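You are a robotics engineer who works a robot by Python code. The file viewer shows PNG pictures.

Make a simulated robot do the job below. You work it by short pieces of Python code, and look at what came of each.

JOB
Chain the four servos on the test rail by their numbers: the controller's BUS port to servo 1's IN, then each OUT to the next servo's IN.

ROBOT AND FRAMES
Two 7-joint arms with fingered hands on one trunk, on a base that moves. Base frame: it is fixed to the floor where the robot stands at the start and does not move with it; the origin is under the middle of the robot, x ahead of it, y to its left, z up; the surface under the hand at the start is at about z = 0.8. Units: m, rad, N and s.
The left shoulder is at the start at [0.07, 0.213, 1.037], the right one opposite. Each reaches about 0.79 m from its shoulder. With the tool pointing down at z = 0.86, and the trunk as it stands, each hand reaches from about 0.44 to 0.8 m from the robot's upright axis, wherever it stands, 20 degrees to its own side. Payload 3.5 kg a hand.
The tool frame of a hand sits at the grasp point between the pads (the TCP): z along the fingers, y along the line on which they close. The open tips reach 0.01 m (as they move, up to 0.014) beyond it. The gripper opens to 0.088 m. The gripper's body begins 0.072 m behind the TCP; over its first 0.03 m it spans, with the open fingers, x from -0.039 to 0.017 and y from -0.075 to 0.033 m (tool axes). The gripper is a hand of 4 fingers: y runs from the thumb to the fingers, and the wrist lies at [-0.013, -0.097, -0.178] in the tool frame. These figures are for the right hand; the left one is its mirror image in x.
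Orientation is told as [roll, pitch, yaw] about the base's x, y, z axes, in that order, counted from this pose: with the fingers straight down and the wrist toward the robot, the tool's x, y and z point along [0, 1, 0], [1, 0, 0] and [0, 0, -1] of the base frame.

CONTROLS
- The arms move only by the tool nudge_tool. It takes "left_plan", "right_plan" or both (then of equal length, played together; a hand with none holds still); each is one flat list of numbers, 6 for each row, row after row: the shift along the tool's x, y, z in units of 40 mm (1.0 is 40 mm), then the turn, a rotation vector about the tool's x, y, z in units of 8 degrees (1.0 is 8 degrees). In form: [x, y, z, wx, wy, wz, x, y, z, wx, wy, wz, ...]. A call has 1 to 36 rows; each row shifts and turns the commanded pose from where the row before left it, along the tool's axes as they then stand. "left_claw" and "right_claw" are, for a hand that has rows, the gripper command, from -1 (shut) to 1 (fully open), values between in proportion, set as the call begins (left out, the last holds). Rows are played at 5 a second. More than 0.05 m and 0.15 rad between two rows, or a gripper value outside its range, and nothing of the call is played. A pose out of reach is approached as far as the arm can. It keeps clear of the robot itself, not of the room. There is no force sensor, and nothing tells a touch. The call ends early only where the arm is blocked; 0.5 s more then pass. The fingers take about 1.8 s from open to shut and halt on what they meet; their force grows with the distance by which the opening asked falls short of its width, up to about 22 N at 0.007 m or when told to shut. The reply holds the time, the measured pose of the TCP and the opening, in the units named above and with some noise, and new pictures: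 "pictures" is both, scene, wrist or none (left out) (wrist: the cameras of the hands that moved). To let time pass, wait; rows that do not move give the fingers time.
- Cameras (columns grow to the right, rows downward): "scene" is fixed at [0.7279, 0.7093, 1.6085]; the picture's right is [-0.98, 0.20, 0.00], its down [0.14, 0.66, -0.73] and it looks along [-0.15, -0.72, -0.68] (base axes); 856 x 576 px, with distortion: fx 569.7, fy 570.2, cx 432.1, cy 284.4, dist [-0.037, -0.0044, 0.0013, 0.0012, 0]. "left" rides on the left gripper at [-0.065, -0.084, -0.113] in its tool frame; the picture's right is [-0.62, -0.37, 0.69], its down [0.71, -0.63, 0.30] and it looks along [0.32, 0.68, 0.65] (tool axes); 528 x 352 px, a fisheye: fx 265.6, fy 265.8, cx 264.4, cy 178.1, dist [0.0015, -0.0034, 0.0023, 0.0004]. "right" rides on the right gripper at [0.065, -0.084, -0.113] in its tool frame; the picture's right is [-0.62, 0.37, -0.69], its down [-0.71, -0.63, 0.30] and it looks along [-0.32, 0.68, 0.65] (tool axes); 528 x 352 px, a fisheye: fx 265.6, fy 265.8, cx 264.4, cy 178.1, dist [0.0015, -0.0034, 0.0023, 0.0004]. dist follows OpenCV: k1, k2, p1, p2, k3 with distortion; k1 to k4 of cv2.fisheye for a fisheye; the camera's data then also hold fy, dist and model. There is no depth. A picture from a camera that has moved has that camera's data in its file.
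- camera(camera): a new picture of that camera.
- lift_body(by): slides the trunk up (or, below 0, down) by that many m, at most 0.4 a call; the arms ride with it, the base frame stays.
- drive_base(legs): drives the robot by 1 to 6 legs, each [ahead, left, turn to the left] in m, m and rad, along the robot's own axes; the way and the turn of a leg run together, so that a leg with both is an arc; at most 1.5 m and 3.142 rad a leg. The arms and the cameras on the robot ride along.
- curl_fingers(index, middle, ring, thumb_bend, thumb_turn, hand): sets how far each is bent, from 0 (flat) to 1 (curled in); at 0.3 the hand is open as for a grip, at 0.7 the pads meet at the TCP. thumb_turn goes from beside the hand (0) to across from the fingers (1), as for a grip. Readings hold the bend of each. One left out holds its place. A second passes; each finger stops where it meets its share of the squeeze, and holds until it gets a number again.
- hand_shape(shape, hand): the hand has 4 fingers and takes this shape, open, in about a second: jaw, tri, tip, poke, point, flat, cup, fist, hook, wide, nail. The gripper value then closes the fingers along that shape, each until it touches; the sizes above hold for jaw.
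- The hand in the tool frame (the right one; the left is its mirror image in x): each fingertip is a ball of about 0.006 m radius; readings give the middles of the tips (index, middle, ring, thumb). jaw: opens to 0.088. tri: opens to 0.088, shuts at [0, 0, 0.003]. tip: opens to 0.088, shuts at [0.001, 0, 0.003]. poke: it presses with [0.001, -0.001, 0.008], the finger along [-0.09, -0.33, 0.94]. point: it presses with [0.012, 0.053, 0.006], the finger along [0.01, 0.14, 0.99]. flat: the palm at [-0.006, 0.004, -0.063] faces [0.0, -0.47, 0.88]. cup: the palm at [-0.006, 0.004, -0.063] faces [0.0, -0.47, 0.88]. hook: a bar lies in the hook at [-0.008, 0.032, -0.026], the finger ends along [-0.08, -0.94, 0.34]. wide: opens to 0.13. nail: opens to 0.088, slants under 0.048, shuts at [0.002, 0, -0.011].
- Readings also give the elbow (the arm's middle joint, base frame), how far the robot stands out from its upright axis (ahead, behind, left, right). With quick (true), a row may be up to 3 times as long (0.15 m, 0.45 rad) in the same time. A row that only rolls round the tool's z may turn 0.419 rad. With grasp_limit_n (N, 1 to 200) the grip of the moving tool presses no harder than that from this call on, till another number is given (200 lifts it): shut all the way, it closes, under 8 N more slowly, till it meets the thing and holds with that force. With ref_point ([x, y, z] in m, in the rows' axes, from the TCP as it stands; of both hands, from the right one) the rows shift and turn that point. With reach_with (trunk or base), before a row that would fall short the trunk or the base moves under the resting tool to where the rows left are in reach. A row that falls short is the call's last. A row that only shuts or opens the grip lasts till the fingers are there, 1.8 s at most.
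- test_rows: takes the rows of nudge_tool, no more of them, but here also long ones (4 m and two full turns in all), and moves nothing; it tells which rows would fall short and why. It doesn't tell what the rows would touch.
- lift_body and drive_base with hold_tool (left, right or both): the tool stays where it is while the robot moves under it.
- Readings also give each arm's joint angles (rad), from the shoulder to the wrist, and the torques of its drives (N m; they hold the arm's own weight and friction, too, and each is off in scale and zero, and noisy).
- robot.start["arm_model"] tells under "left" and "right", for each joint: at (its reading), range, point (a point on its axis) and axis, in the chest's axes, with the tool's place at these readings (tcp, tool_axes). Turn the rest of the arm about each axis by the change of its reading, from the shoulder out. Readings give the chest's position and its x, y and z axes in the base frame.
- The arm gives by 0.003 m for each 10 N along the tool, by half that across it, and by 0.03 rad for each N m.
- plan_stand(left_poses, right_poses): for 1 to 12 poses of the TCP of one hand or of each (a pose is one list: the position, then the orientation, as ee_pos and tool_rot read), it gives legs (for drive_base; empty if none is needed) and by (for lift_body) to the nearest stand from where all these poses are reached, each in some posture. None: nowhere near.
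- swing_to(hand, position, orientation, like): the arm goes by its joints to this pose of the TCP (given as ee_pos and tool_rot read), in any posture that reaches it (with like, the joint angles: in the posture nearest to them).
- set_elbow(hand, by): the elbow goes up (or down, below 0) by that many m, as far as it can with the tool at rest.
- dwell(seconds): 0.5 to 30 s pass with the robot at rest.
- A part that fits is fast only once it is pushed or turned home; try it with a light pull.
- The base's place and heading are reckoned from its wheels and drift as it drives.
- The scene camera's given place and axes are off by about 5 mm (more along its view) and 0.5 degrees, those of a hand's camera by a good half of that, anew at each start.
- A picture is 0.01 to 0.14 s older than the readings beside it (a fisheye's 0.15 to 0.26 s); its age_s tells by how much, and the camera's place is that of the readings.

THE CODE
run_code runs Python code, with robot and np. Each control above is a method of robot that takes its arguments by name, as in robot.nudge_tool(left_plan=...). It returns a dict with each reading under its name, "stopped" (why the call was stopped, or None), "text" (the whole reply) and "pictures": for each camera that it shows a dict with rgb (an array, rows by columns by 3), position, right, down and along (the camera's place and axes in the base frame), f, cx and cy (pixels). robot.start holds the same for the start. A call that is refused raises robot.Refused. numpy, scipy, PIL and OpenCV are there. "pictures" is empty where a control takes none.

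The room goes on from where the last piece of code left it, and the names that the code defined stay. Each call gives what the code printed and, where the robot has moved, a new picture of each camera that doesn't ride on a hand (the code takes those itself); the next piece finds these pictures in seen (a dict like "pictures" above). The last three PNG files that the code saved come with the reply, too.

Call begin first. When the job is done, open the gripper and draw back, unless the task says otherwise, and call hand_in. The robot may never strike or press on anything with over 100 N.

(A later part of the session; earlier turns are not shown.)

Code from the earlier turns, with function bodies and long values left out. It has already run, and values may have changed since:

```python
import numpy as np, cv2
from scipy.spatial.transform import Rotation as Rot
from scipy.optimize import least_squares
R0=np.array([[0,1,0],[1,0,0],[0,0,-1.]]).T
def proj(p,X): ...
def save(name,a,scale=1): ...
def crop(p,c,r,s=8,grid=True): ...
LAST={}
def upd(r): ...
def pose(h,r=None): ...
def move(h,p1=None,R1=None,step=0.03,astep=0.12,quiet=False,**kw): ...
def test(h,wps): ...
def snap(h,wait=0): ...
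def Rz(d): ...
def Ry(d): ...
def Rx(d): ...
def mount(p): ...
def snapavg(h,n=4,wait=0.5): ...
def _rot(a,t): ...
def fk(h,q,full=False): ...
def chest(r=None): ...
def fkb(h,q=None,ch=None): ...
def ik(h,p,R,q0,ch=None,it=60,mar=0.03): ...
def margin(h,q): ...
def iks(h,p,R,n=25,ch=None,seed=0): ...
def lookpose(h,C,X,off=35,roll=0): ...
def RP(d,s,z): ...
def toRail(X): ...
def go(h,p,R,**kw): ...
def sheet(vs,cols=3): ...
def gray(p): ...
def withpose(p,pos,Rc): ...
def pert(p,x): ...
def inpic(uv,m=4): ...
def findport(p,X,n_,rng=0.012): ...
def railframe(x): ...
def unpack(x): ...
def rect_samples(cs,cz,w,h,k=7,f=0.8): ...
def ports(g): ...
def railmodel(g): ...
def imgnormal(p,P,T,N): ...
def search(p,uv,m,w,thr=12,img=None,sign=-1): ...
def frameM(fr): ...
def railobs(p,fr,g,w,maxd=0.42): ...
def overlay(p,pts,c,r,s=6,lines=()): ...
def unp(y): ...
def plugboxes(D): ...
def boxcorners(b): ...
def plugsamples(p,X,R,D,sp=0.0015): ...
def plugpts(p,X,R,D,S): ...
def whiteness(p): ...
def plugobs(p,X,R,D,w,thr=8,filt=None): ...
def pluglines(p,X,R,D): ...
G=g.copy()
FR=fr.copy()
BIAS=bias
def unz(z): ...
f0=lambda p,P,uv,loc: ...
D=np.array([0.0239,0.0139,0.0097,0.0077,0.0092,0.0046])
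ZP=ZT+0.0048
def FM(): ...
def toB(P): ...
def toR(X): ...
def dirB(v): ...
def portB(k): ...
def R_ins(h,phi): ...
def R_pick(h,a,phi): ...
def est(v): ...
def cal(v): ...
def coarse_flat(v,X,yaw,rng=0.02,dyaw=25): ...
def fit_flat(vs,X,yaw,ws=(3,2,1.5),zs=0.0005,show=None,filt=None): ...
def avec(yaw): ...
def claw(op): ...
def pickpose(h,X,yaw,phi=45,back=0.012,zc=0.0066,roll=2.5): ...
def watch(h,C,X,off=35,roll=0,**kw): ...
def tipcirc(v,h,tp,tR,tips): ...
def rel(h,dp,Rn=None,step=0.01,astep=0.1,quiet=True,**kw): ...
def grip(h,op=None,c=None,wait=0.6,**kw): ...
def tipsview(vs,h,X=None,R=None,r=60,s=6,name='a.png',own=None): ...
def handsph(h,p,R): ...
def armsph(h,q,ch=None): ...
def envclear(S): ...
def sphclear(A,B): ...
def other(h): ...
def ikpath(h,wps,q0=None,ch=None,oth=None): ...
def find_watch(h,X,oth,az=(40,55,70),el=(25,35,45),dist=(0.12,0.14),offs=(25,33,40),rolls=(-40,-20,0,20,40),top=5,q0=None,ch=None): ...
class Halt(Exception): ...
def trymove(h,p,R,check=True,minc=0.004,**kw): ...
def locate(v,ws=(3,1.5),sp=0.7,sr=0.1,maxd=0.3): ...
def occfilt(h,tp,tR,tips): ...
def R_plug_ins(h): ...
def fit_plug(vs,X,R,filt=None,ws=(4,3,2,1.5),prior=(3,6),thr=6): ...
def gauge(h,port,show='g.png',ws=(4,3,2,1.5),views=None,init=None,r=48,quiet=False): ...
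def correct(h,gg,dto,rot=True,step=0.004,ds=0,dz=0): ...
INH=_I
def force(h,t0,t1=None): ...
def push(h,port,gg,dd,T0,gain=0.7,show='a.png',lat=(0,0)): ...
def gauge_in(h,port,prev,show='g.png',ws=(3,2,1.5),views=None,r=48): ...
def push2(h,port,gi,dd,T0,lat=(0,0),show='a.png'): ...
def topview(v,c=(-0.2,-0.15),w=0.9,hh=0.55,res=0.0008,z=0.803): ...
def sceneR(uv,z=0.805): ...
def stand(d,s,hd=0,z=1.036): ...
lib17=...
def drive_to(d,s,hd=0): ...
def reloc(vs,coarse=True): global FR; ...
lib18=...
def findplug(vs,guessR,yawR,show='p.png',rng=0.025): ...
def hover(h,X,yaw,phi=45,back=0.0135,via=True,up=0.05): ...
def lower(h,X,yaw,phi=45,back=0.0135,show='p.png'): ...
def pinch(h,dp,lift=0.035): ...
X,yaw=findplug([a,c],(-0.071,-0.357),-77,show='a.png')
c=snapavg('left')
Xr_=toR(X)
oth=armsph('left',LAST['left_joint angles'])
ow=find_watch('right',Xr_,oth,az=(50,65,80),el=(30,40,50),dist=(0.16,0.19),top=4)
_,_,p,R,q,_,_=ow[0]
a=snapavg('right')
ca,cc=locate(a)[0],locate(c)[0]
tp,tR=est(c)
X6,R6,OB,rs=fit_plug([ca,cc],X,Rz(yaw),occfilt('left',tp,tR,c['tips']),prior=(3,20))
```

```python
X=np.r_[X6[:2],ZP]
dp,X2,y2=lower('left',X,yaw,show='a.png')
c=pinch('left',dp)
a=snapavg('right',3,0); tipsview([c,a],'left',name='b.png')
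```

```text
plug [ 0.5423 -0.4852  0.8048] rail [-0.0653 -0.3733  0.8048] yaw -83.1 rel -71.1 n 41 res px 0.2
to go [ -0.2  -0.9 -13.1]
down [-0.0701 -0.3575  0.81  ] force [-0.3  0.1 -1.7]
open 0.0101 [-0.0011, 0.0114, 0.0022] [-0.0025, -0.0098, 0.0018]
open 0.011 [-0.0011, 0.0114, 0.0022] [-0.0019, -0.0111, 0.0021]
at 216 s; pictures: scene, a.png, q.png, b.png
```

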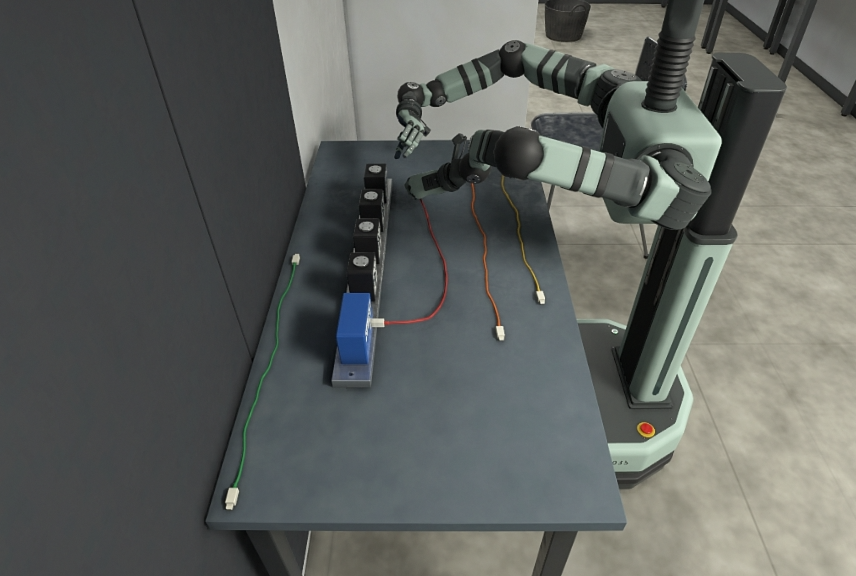

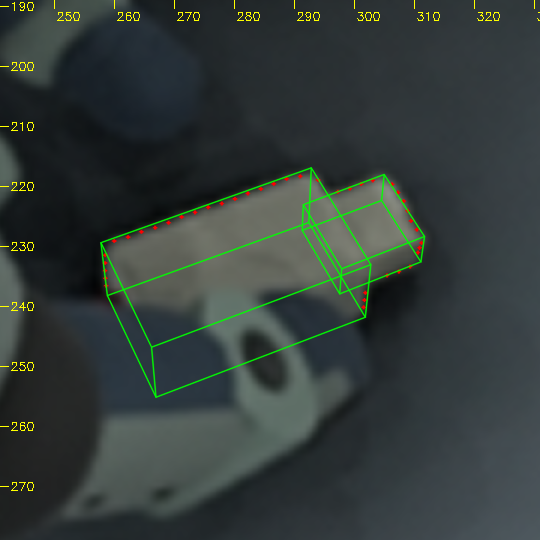

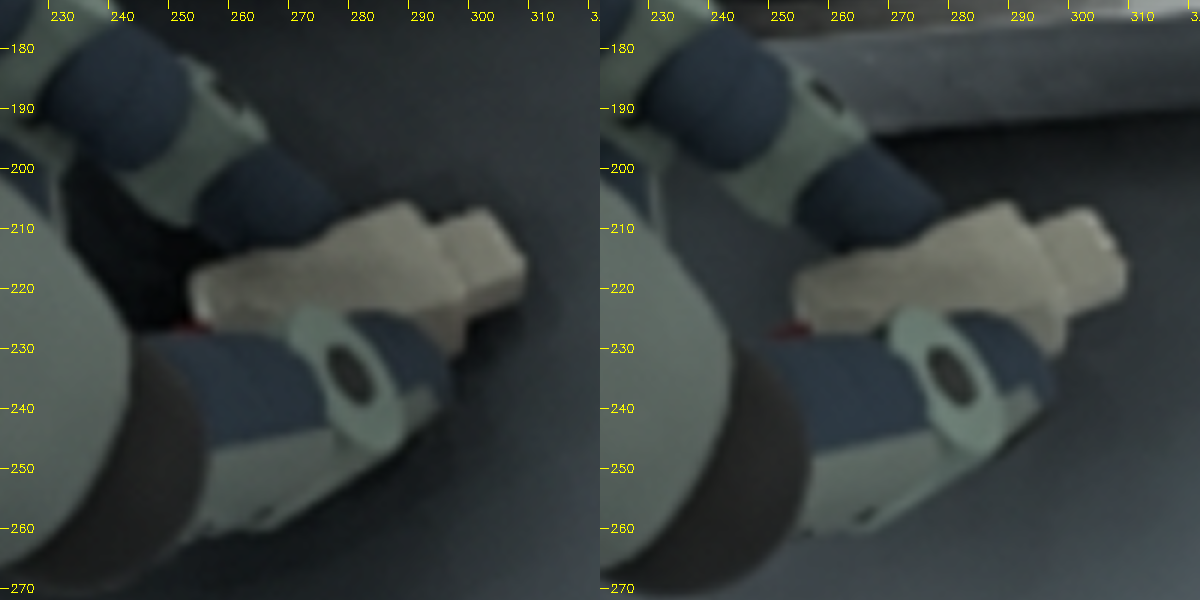

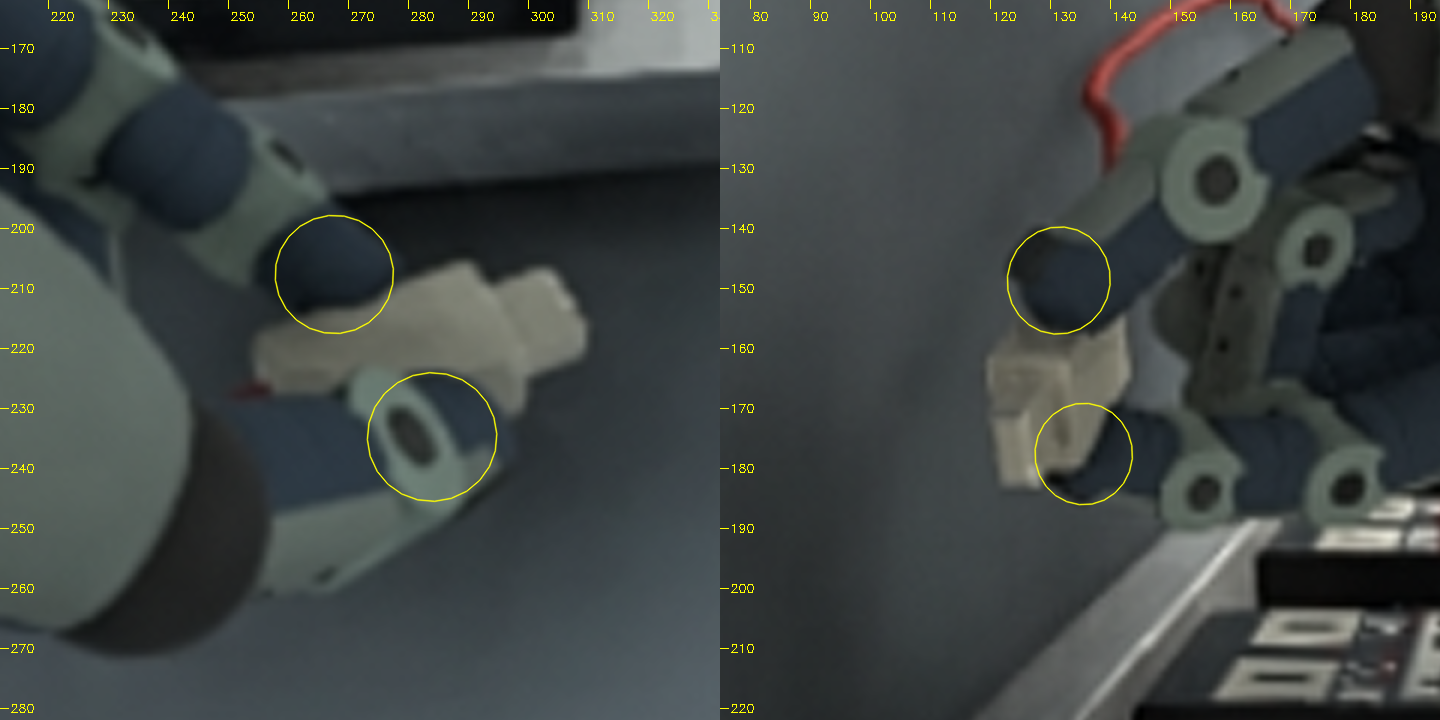

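```python
lib19=r'''
def slerp(Ra,Rb,t): return Ra@Rot.from_rotvec(Rot.from_matrix(Ra.T@Rb).as_rotvec()*t).as_matrix()
def inhand_from_table(h,X,yaw,phi=45,back=0.0135):
    p,R=pickpose(h,X,yaw,phi,back,zc=0.0068,roll=1); INH[h]=(R.T@(X-p),R.T@Rz(yaw))
def pre_pose(h,port,dist,phi=45,dz=0):
    Ri=R_ins(h,phi); return portB(port)+dirB([-dist,0,dz])-Ri@INH[h][0],Ri
def setup_watch(h,port,pick=0,**kw):
    o=other(h); p,Ri=pre_pose(h,port,0.0); qi,_=ik(h,p,Ri,LAST[h+'_joint angles'])
    oth=np.vstack([armsph(h,qi),armsph(h,LAST[h+'_joint angles'])])
    ow=find_watch(o,[-0.012,ports(G)[port],0.846],oth,**kw); return ow
'''
open('lib19.py','w').write(lib19); exec(lib19)
inhand_from_table('left',X2,y2); print(INH['left'])
rel('right',dirB([-0.06,-0.06,0.1]),step=0.03)
Rp=pose('left')[1]; p,Ri=pre_pose('left','1IN',0.04)
trymove('left',toB([-0.1,-0.31,0.875]),slerp(Rp,Ri,0.25),step=0.015,astep=0.08)
trymove('left',toB([-0.09,-0.2,0.875]),slerp(Rp,Ri,0.85),step=0.015,astep=0.08)
trymove('left',p+dirB([-0.015,0,0.015]),Ri,step=0.015,astep=0.08)
c=snapavg('left');save('a.png',c['rgb'],2)
ow=setup_watch('left','1IN',top=8)
```

```text
(array([-0.0083, -0.0009,  0.0142]), array([[-0.7071, -0.    , -0.7071],
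       [-0.0123,  0.9998,  0.0123],
       [ 0.707 ,  0.0175, -0.707 ]]))
left at [ 0.5237 -0.4163  0.8766] err mm [ 2.2 -0.3  1.6] deg [ 0.1  0.  -0. ] open 0.0102 t 219.5
left at [ 0.5523 -0.3099  0.8725] err mm [-1.8  0.6 -2.5] deg [ 0.   0.2 -0.3] open 0.0102 t 222.8
left at [ 0.5926 -0.2287  0.8619] err mm [ 1.3 -1.7  1.9] deg [-0.1 -0.3  0. ] open 0.0098 t 225.3
(70, 25, 0.14, 40, 0) [ 0.022 -0.104  0.938] [ 1.6   0.12  1.15  0.89 -0.39 -0.55 -2.04] 0.02 0.057
(70, 35, 0.14, 40, -20) [-0.004 -0.075  0.936] [ 1.74  0.01  1.01  0.87 -0.3  -0.65 -2.21] 0.019 0.035
(70, 25, 0.14, 40, -20) [-0.009 -0.091  0.942] [ 1.68  0.13  1.06  1.01 -0.44 -0.56 -2.3 ] 0.026 0.037
(55, 25, 0.14, 40, 0) [ 0.024 -0.113  0.938] [ 1.7   0.21  1.08  1.22 -0.34 -0.07 -2.06] 0.02 0.058
(55, 35, 0.14, 40, -20) [ 0.006 -0.079  0.936] [ 1.85  0.06  0.97  1.13 -0.2  -0.25 -2.15] 0.019 0.041
(55, 25, 0.14, 40, -20) [-0.003 -0.092  0.942] [ 1.78  0.17  1.    1.27 -0.36 -0.12 -2.3 ] 0.025 0.041
(40, 25, 0.14, 40, 0) [ 0.023 -0.122  0.938] [ 1.76  0.21  1.06  1.42 -0.26  0.35 -2.02] 0.02 0.06
(40, 35, 0.14, 40, -20) [ 0.015 -0.085  0.936] [ 1.91  0.04  0.97  1.27 -0.07  0.1  -2.03] 0.019 0.048
at 226 s; pictures: scene, a.png
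```

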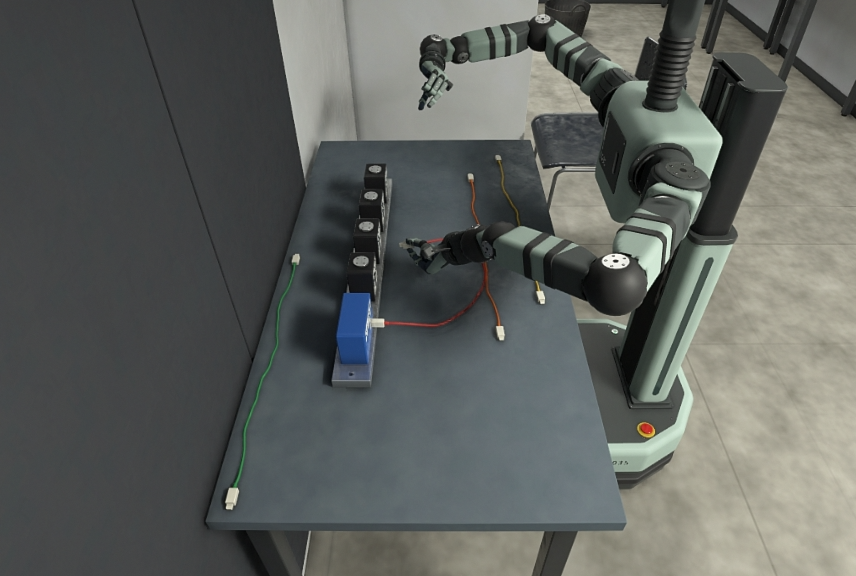

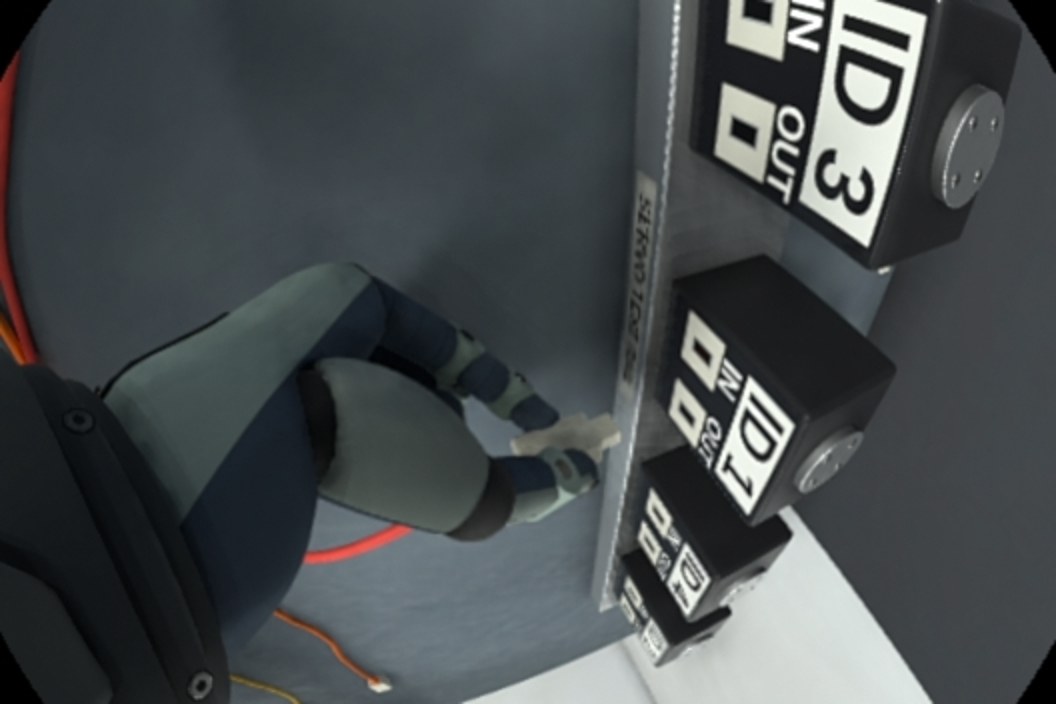

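```python
lib20=r'''
def go_watch(o,w):
    _,_,p,R,q,_,_=w; sg=1 if o=='left' else -1
    trymove(o,p+dirB([-0.02,0.04*sg,0.05]),R,**{o+'_claw':-0.85}); trymove(o,p,R)
def align(h,port,show='a.png'):
    gg=gauge(h,port,show=None,ws=(7,5,4,3,2,1.5))
    gg=gauge(h,port,show='p.png',views=gg['views'],ws=(3,2,1.5))
    if gg['res']>0.35: raise Halt('poor fit')
    correct(h,gg,-0.012); gg=gauge(h,port,show=None)
    correct(h,gg,-0.006,rot=np.abs(gg['rv']).max()>1.5); gg=gauge(h,port,show=None,ws=(2.5,2,1.5))
    correct(h,gg,-0.0025,rot=False,step=0.002); gg=gauge(h,port,show=show,ws=(2,1.5,1.2))
    return gg
'''
open('lib20.py','w').write(lib20); exec(lib20)
p,Ri=pre_pose('left','1IN',0.032); trymove('left',p,Ri,step=0.01)
go_watch('right',ow[3])
gg=gauge('left','1IN',show='a.png',ws=(7,5,4,3,2,1.5))
a,c=gg['views'];save('b.png',np.hstack([a['rgb'],c['rgb']]),1.7)
```

```text
left at [ 0.6125 -0.2319  0.8422] err mm [-1.3 -0.2 -2.8] deg [-0.  -0.2  0.3] open 0.0098 t 226.8
right at [ 0.6534 -0.2826  0.9883] err mm [-2.   1.   0.2] deg [0.3 0.2 0.1] open 0.0053 t 230.2
right at [ 0.6849 -0.2503  0.9406] err mm [ 1.6 -1.7  2.5] deg [-0.4 -0.1 -0.3] open 0.0053 t 231.3
tip d,s,z mm [-23.75   1.85  -3.61] front [-31.44   1.52  -3.46] roll,pitch,yaw [-0.1  1.1  2.5] | n [30, 44] res 0.19 | loc 266 0.15 208 0.19 | inhand [-8.6 -0.5 14.8] tq [8.12, -0.89, 6.88, 0.97, -1.51, -0.05, 0.1]
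at 232 s; pictures: scene, a.png, b.png
```

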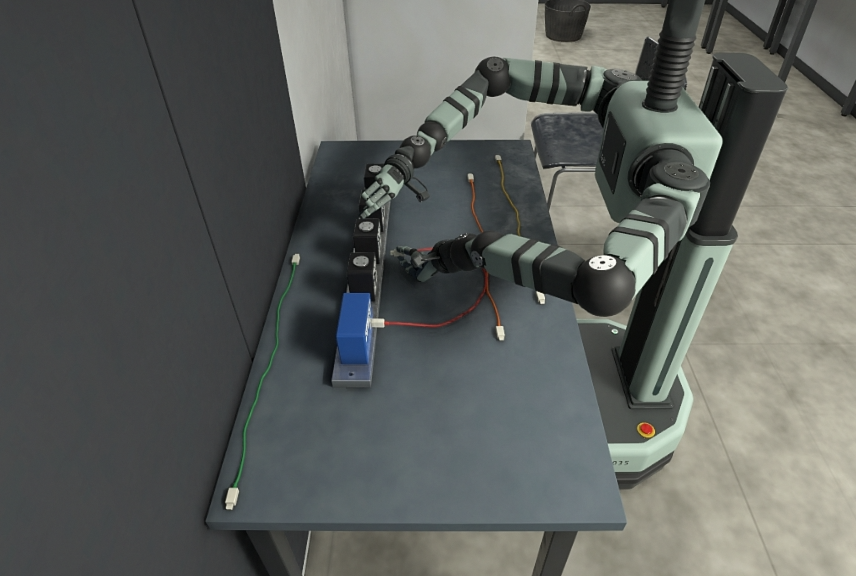

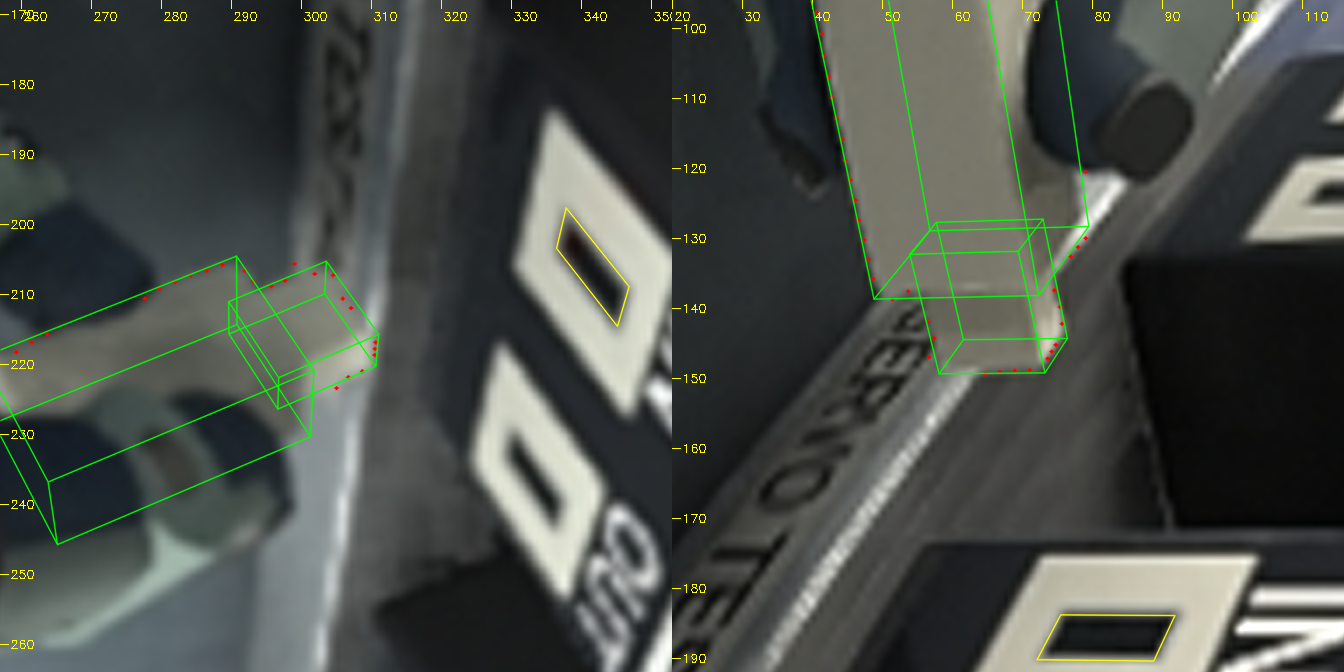

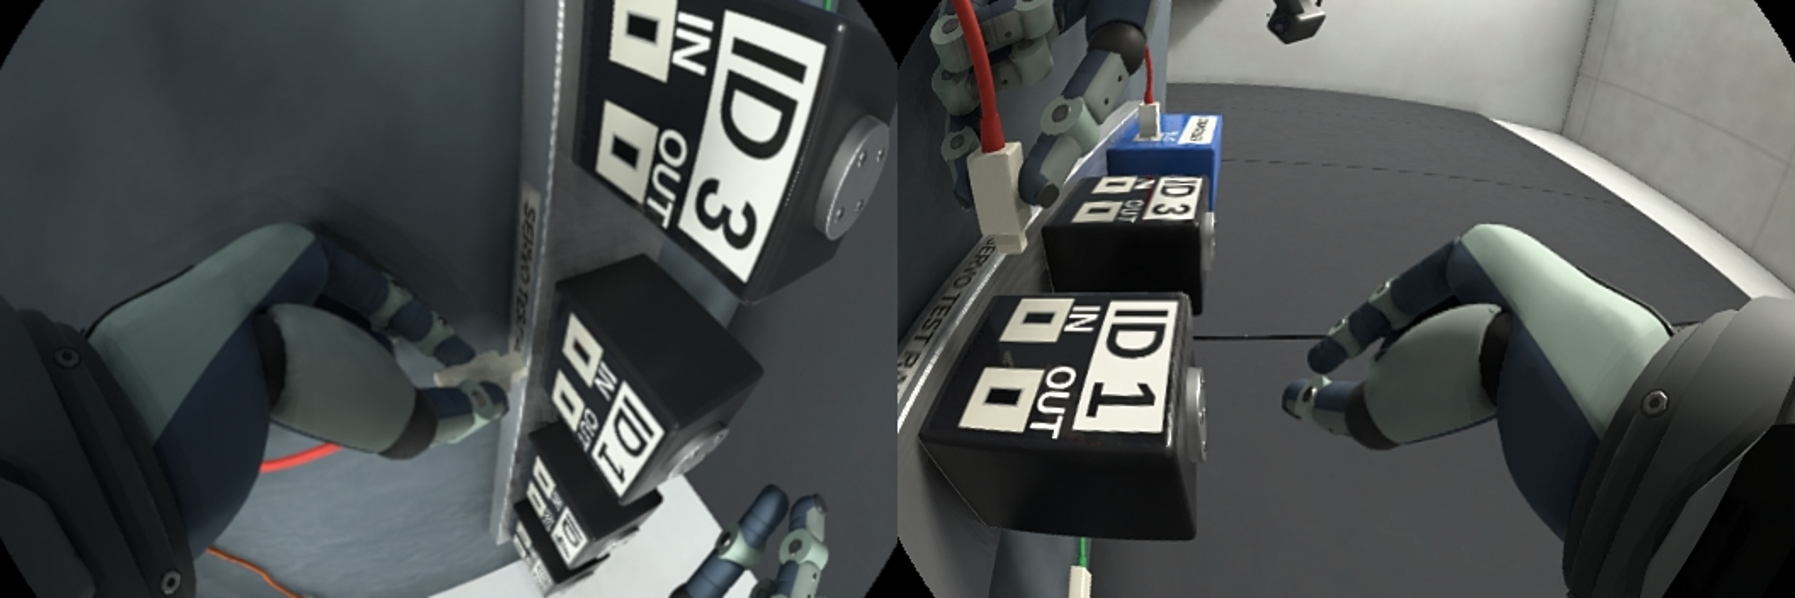

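```python
correct('left',gg,-0.012); gg=gauge('left','1IN',show='a.png')
correct('left',gg,-0.006,rot=np.abs(gg['rv']).max()>1.5); gg=gauge('left','1IN',show='b.png',ws=(2.5,2,1.5))
correct('left',gg,-0.0025,rot=False,step=0.002); gg=gauge('left','1IN',show='c.png',ws=(2,1.5,1.2))
```

```text
tip d,s,z mm [-11.77   0.52   0.78] front [-19.47   0.51   0.81] roll,pitch,yaw [-2.7  0.3  0.1] | n [29, 48] res 0.18 | loc 261 0.17 187 0.21 | inhand [-8.3 -0.2 14.6] tq [8.47, -1.38, 6.99, 0.86, -1.53, -0.07, 0.1]
tip d,s,z mm [-6.2   0.79  0.61] front [-13.9   0.9   0.6] roll,pitch,yaw [ 0.2 -0.  -0.8] | n [28, 38] res 0.17 | loc 260 0.21 175 0.19 | inhand [-8.6 -0.1 14.7] tq [8.58, -1.3, 7.05, 0.71, -1.5, -0.06, 0.11]
tip d,s,z mm [-2.63 -0.73 -0.44] front [-10.33  -0.63  -0.45] roll,pitch,yaw [-0.3 -0.1 -0.7] | n [27, 43] res 0.20 | loc 228 0.17 173 0.19 | inhand [-8.7 -0.1 14.7] tq [8.78, -0.7, 6.97, 0.79, -1.5, -0.06, 0.11]
at 237 s; pictures: scene, a.png, b.png, c.png
```

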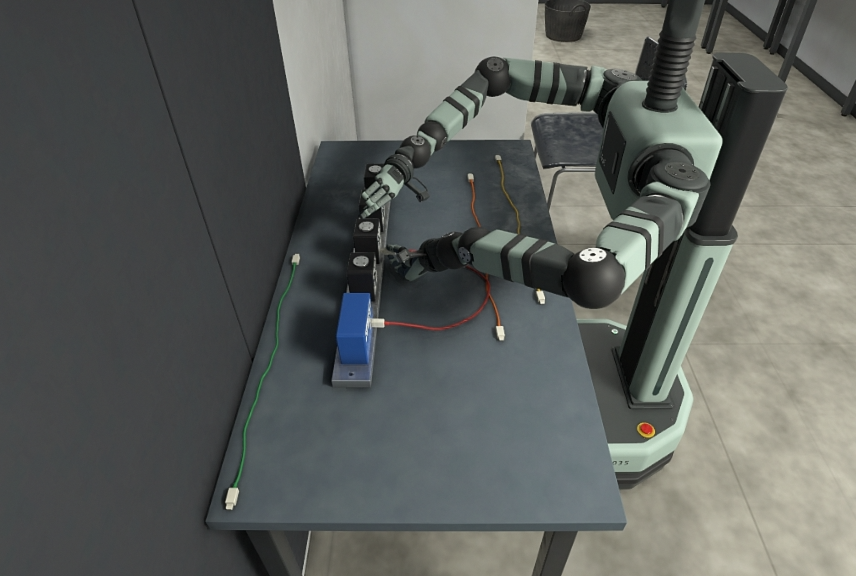

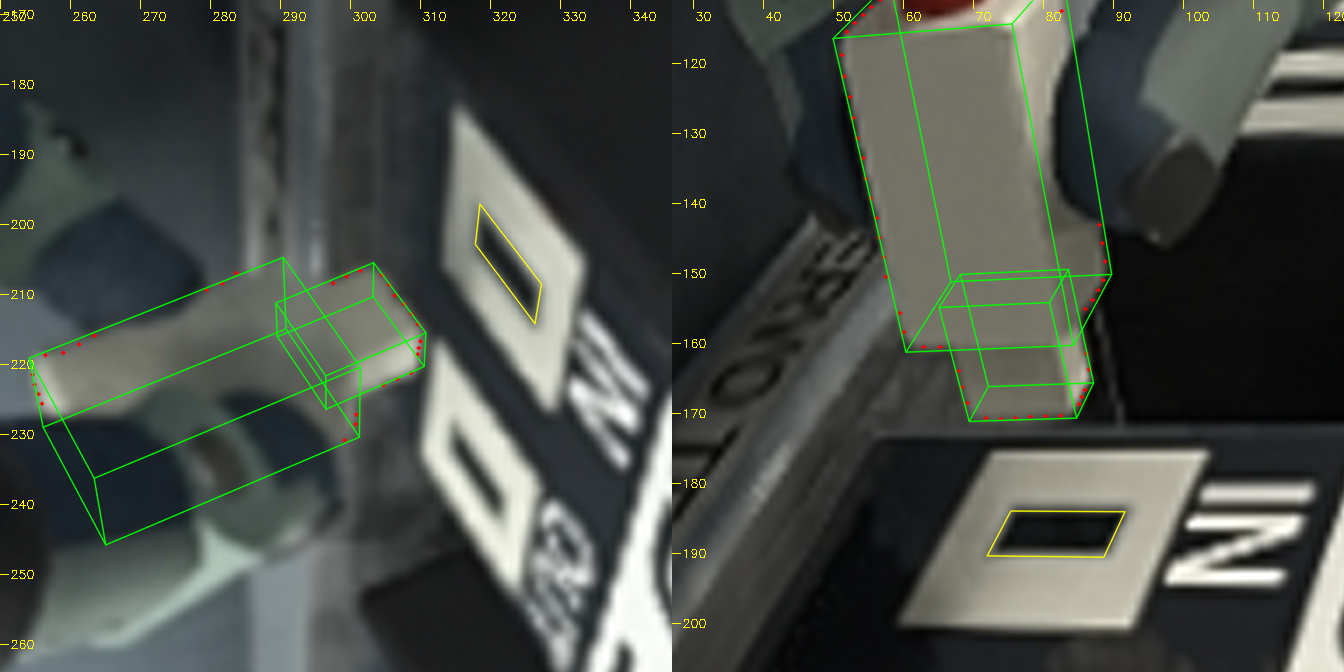

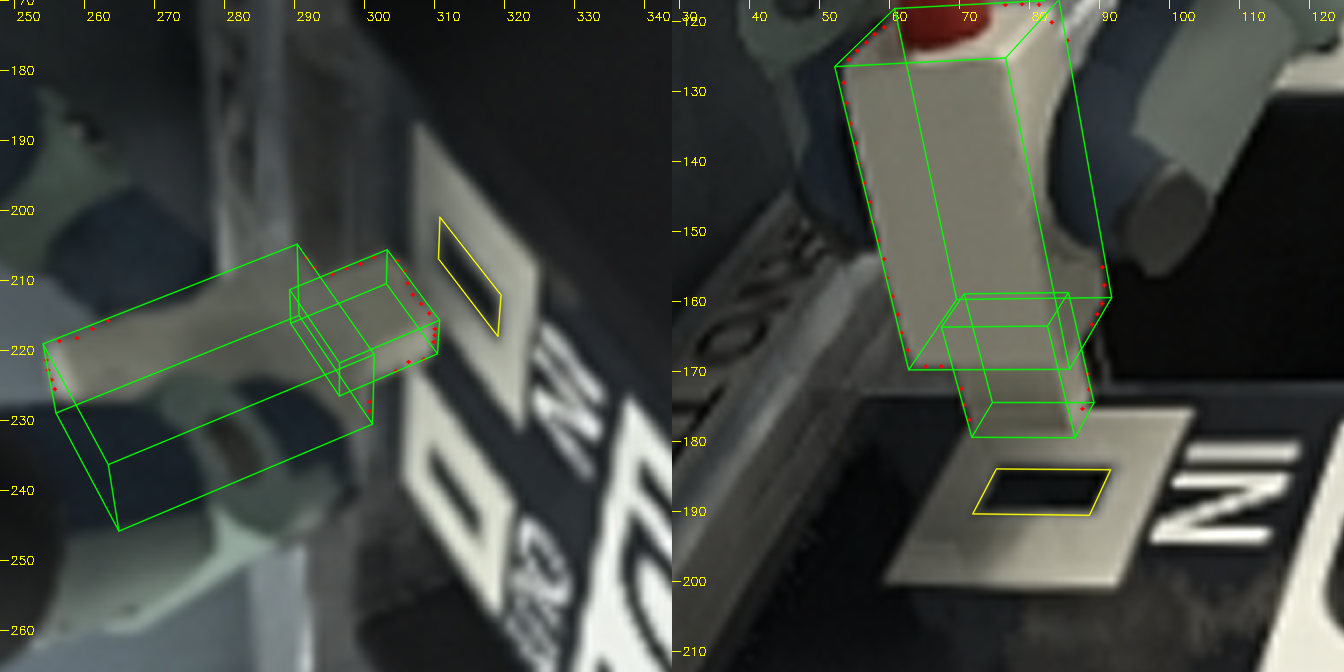

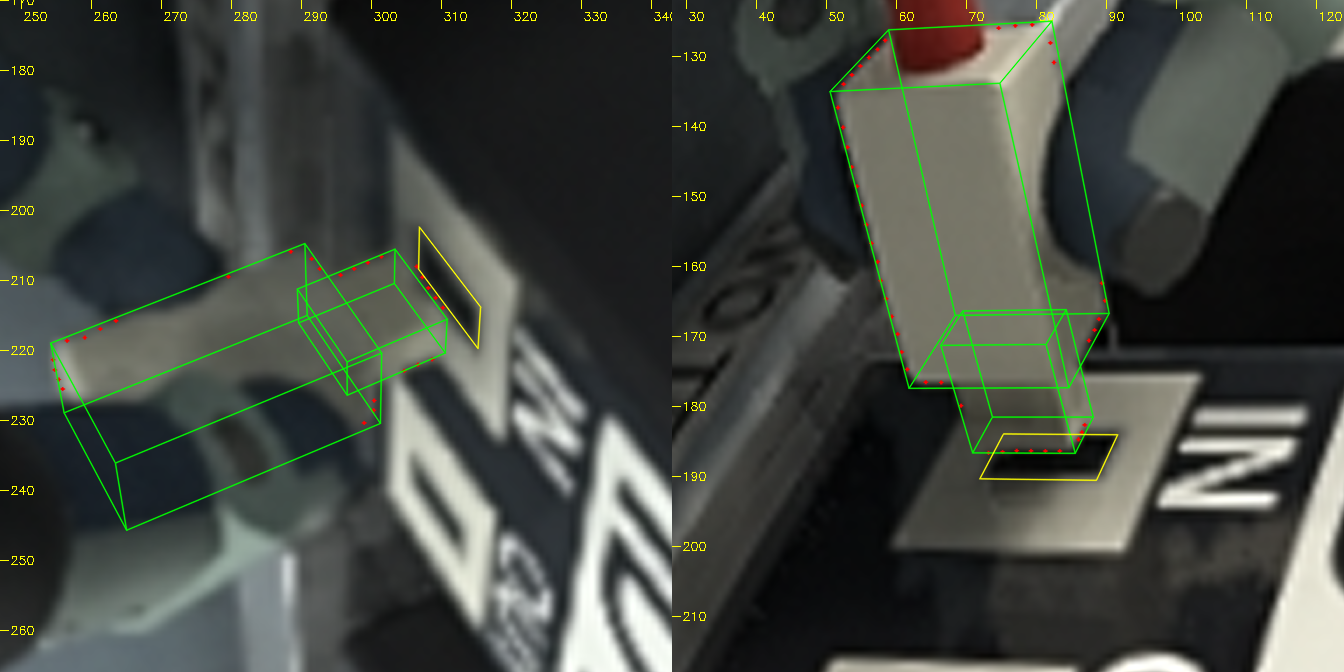

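```python
lib21=r'''
def trim(h,port,gg,tol=0.00035,n=5,show='a.png'):
    for i in range(n):
        e=gg['tip']
        if np.abs(e[1:]).max()<tol: break
        rel(h,dirB([np.clip(-0.0015-e[0],-0.001,0.0005),-0.6*e[1],-0.6*e[2]]),step=0.001)
        gg=gauge(h,port,show=show,ws=(2,1.5,1.2))
    return gg
'''
open('lib21.py','w').write(lib21); exec(lib21)
gg=trim('left','1IN',gg)
T0=list(LAST['left_joint torques'])
if np.abs(gg['tip'][1:]).max()<0.0005:
    gi=dict(gg); gi['tip']=np.array([0.0005,0,0])
    gi=push2('left','1IN',gi,-gg['tip'][0]+0.003,T0,show='b.png')
```

```text
tip d,s,z mm [-2.52  0.21 -0.43] front [-10.22   0.33  -0.44] roll,pitch,yaw [-0.4 -0.  -0.9] | n [28, 44] res 0.19 | loc 226 0.15 176 0.19 | inhand [-8.5  0.1 14.6] tq [8.84, -1.14, 7.07, 0.69, -1.51, -0.06, 0.1]
tip d,s,z mm [-1.47 -0.05 -0.37] front [-9.17  0.08 -0.35] roll,pitch,yaw [ 0.2  0.1 -1. ] | n [23, 43] res 0.16 | loc 224 0.18 175 0.18 | inhand [-8.5 -0.1 14.7] tq [8.8, -1.08, 6.98, 0.72, -1.5, -0.05, 0.11]
tip d,s,z mm [-1.43 -0.11 -0.33] front [-9.13 -0.01 -0.31] roll,pitch,yaw [-0.9  0.2 -0.7] | n [21, 43] res 0.17 | loc 223 0.16 173 0.19 | inhand [-8.6 -0.1 14.7] tq [8.84, -1.48, 7.06, 0.73, -1.5, -0.06, 0.1]
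gap mm 6.49 s,z [0.1 0.1] roll,pitch,yaw [-0.8  1.3 -0.9] | n 32 score 30 | loc 165 0.18 | inhand [-8.1  0.5 13.7] tq [9.07, -0.87, 7.31, -0.05, -1.79, 0.21, 0.17]
   force [1.6 0.4 0.5] tips [-0.001, 0.0101, 0.0031] [-0.0028, -0.0099, 0.0035]
at 242 s; pictures: scene, a.png, b.png
```

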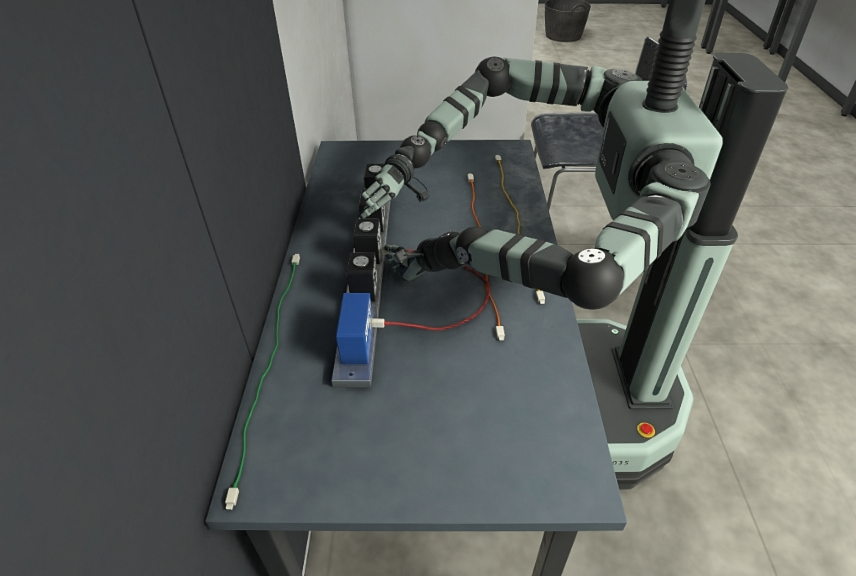

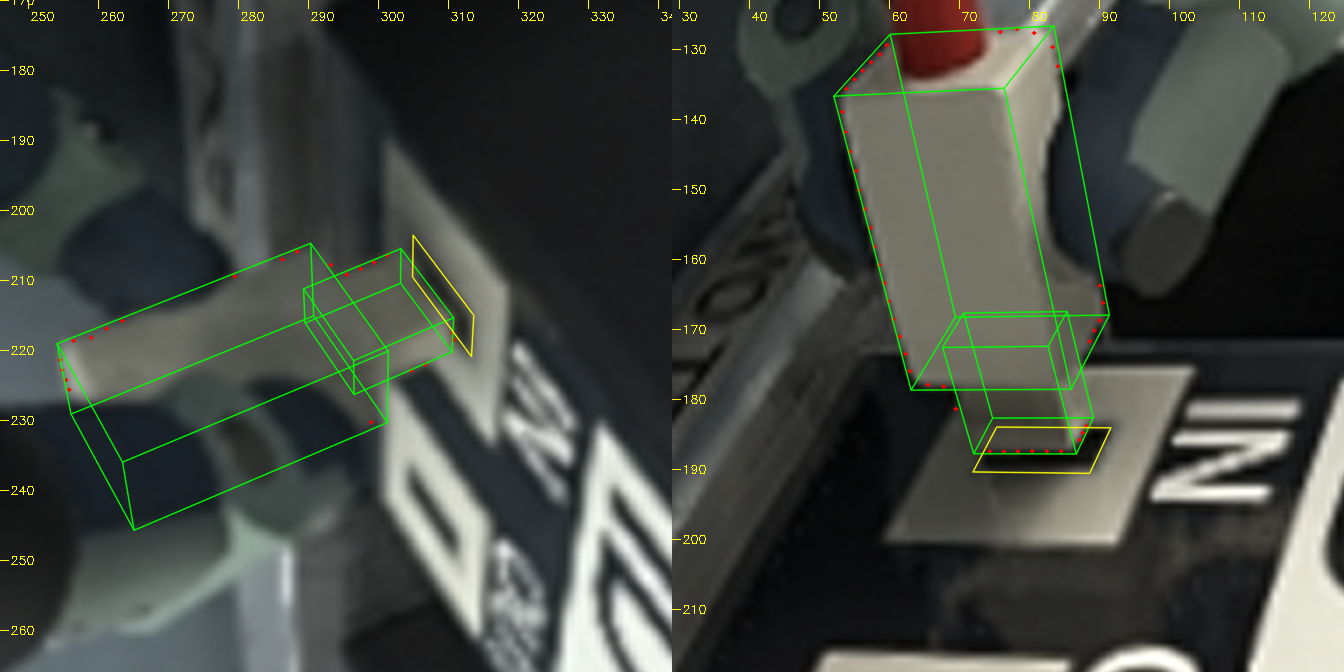

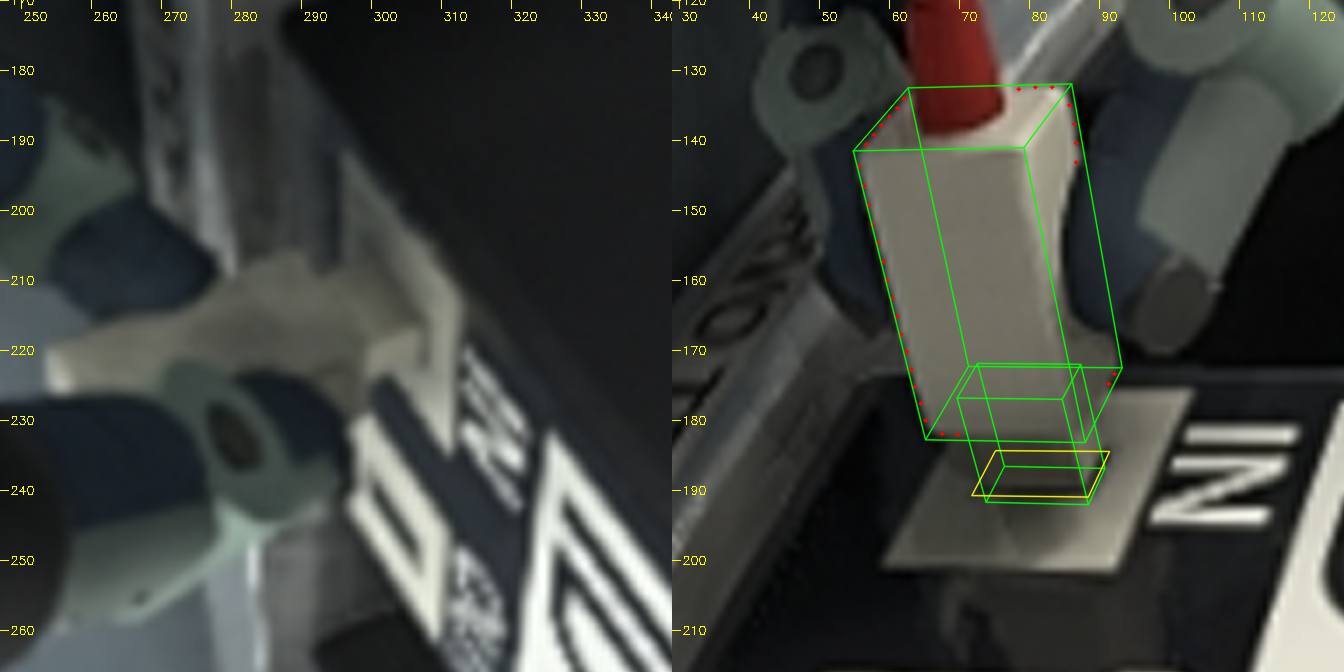

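```python
lib22=r'''
def seat(h,port,gi,T0,n=8,fmax=16,dd=0.0025):
    for i in range(n):
        if gi['gap']<0.0009: break
        rv=np.radians(np.clip(gi['rv'],-3,3)); lat=(0.016*rv[2],-0.016*rv[1])
        gi=push2(h,port,gi,dd,T0,lat=lat,show='a.png')
        if force(h,T0)[0]>fmax or np.abs(gi['rv'][1:]).max()>7: print('HALT'); break
    return gi
def finish(h,port,gi,T0):
    gi=push2(h,port,gi,0.002,T0,show=None); g0=gi['gap']
    for i in range(8):
        f=force(h,T0)
        if f[0]<-1.5: break
        gi=push2(h,port,gi,-float(np.clip((f[0]+3)*0.0005,0.0015,0.005)),T0,lat=(0,-0.0002*np.clip(f[2],-2,2)),show=None)
    gi=push2(h,port,gi,0.0035,T0,show='b.png')
    return gi
'''
open('lib22.py','w').write(lib22); exec(lib22)
gi=seat('left','1IN',gi,T0)
```

```text
gap mm 5.98 s,z [0.07 0.06] roll,pitch,yaw [-0.3  1.2  0.2] | n 30 score 30 | loc 168 0.21 | inhand [-8.   0.1 13.3] tq [9.38, -1.24, 7.74, -1.01, -2.16, 0.48, 0.21]
   force [ 5.1 -0.9  0.1] tips [-0.001, 0.0101, 0.0031] [-0.0023, -0.0106, 0.0027]
gap mm 5.26 s,z [0.07 0.08] roll,pitch,yaw [ 0.3  0.7 -0.9] | n 30 score 30 | loc 165 0.21 | inhand [-8.1 -0.1 14.6] tq [9.56, -1.25, 7.81, -1.4, -2.28, 0.61, 0.24]
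   force [ 6.3 -1.1 -0.1] tips [-0.001, 0.0101, 0.0031] [-0.0023, -0.0106, 0.0027]
gap mm 4.62 s,z [0.08 0.08] roll,pitch,yaw [-0.4 -1.2 -0.1] | n 29 score 28 | loc 168 0.19 | inhand [-6.8 -0.2 13.3] tq [9.23, -1.65, 7.16, -2.05, -2.0, 0.79, 0.28]
   force [ 8.4 -1.8 -2.4] tips [-0.001, 0.0101, 0.0031] [-0.0016, -0.0098, 0.0014]
gap mm 4.01 s,z [0.08 0.08] roll,pitch,yaw [ 1.2 -2.9  1.7] | n 28 score 24 | loc 163 0.23 | inhand [-6.5 -1.3 13.5] tq [9.88, -2.0, 8.18, -2.56, -2.75, 1.01, 0.31]
   force [11.7 -3.4 -1.5] tips [-0.001, 0.0101, 0.0031] [0.0001, -0.0101, 0.0024]
gap mm -0.24 s,z [0.07 0.1 ] roll,pitch,yaw [-0.6  0.2 -1. ] | n 27 score 27 | loc 132 0.20 | inhand [-7.9 -0.  12.3] tq [10.25, -0.73, 8.28, -2.95, -2.72, 1.12, 0.34]
   force [ 9.9 -1.   0.1] tips [-0.001, 0.0101, 0.0031] [-0.0031, -0.0102, 0.0021]
at 248 s; pictures: scene, a.png
```

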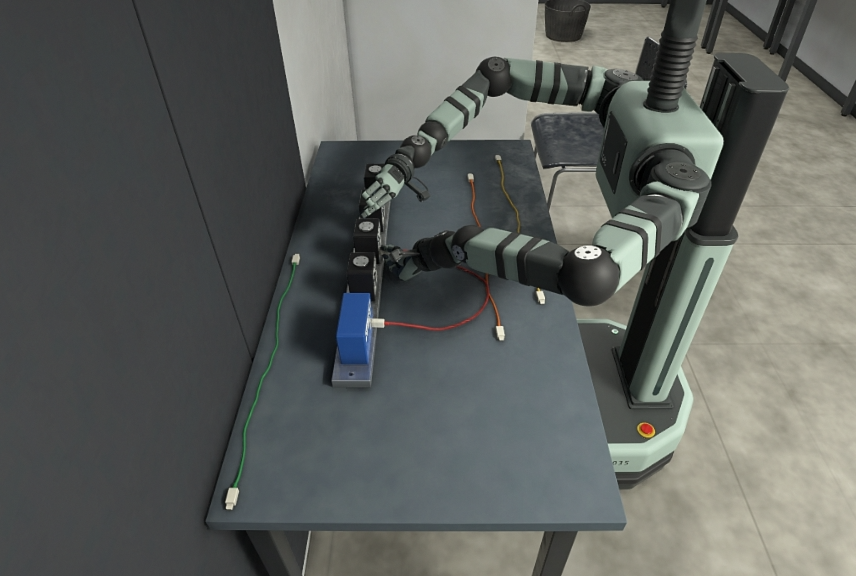

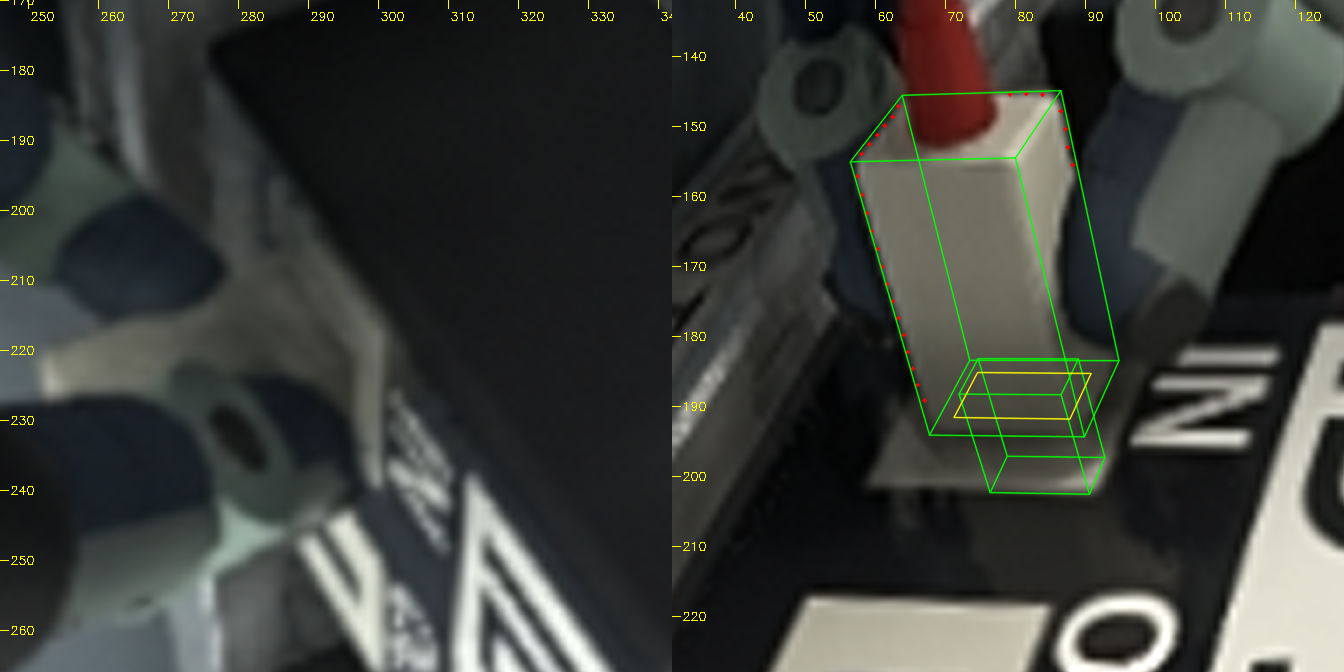

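```python
gi=finish('left','1IN',gi,T0)
```

```text
gap mm -0.45 s,z [0.06 0.09] roll,pitch,yaw [-0.8  0.3 -1.1] | n 27 score 27 | loc 133 0.20 | inhand [-8.   0.  12.2] tq [10.5, -1.24, 8.67, -3.12, -3.08, 1.17, 0.33]
   force [11.8 -2.4  0.2] tips [-0.001, 0.0101, 0.0031] [-0.0031, -0.0102, 0.0021]
gap mm -0.34 s,z [0.06 0.1 ] roll,pitch,yaw [-0.4  0.5 -1. ] | n 26 score 26 | loc 132 0.18 | inhand [-9.   0.4 13.9] tq [9.52, -0.54, 7.54, -1.22, -2.01, 0.56, 0.26]
   force [4.1 0.6 0.4] tips [-0.0015, 0.0097, 0.0028] [-0.0034, -0.0106, 0.0022]
gap mm -0.26 s,z [0.06 0.1 ] roll,pitch,yaw [-1.   0.6 -1.5] | n 26 score 25 | loc 136 0.18 | inhand [-8.7  0.5 14.4] tq [9.18, -0.19, 7.29, -0.2, -1.61, 0.2, 0.16]
   force [-0.3  2.1  1.3] tips [-0.0015, 0.0097, 0.0028] [-0.0017, -0.0112, 0.0033]
gap mm -0.23 s,z [0.07 0.11] roll,pitch,yaw [-1.1  0.8 -1.4] | n 26 score 24 | loc 137 0.22 | inhand [-8.6  0.4 13.9] tq [9.0, -0.01, 6.71, 0.9, -1.11, -0.18, 0.12]
   force [-4.6  3.4  1.7] tips [-0.0015, 0.0097, 0.0028] [-0.0032, -0.0097, 0.003]
gap mm -0.14 s,z [0.07 0.1 ] roll,pitch,yaw [-1.1  0.4 -1.8] | n 26 score 25 | loc 135 0.16 | inhand [-7.7  0.1 14. ] tq [9.11, 0.35, 7.0, -0.65, -1.52, 0.4, 0.19]
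   force [0.3 2.9 1. ] tips [-0.0008, 0.0091, 0.0021] [-0.0019, -0.0112, 0.0024]
at 256 s; pictures: scene, b.png
```

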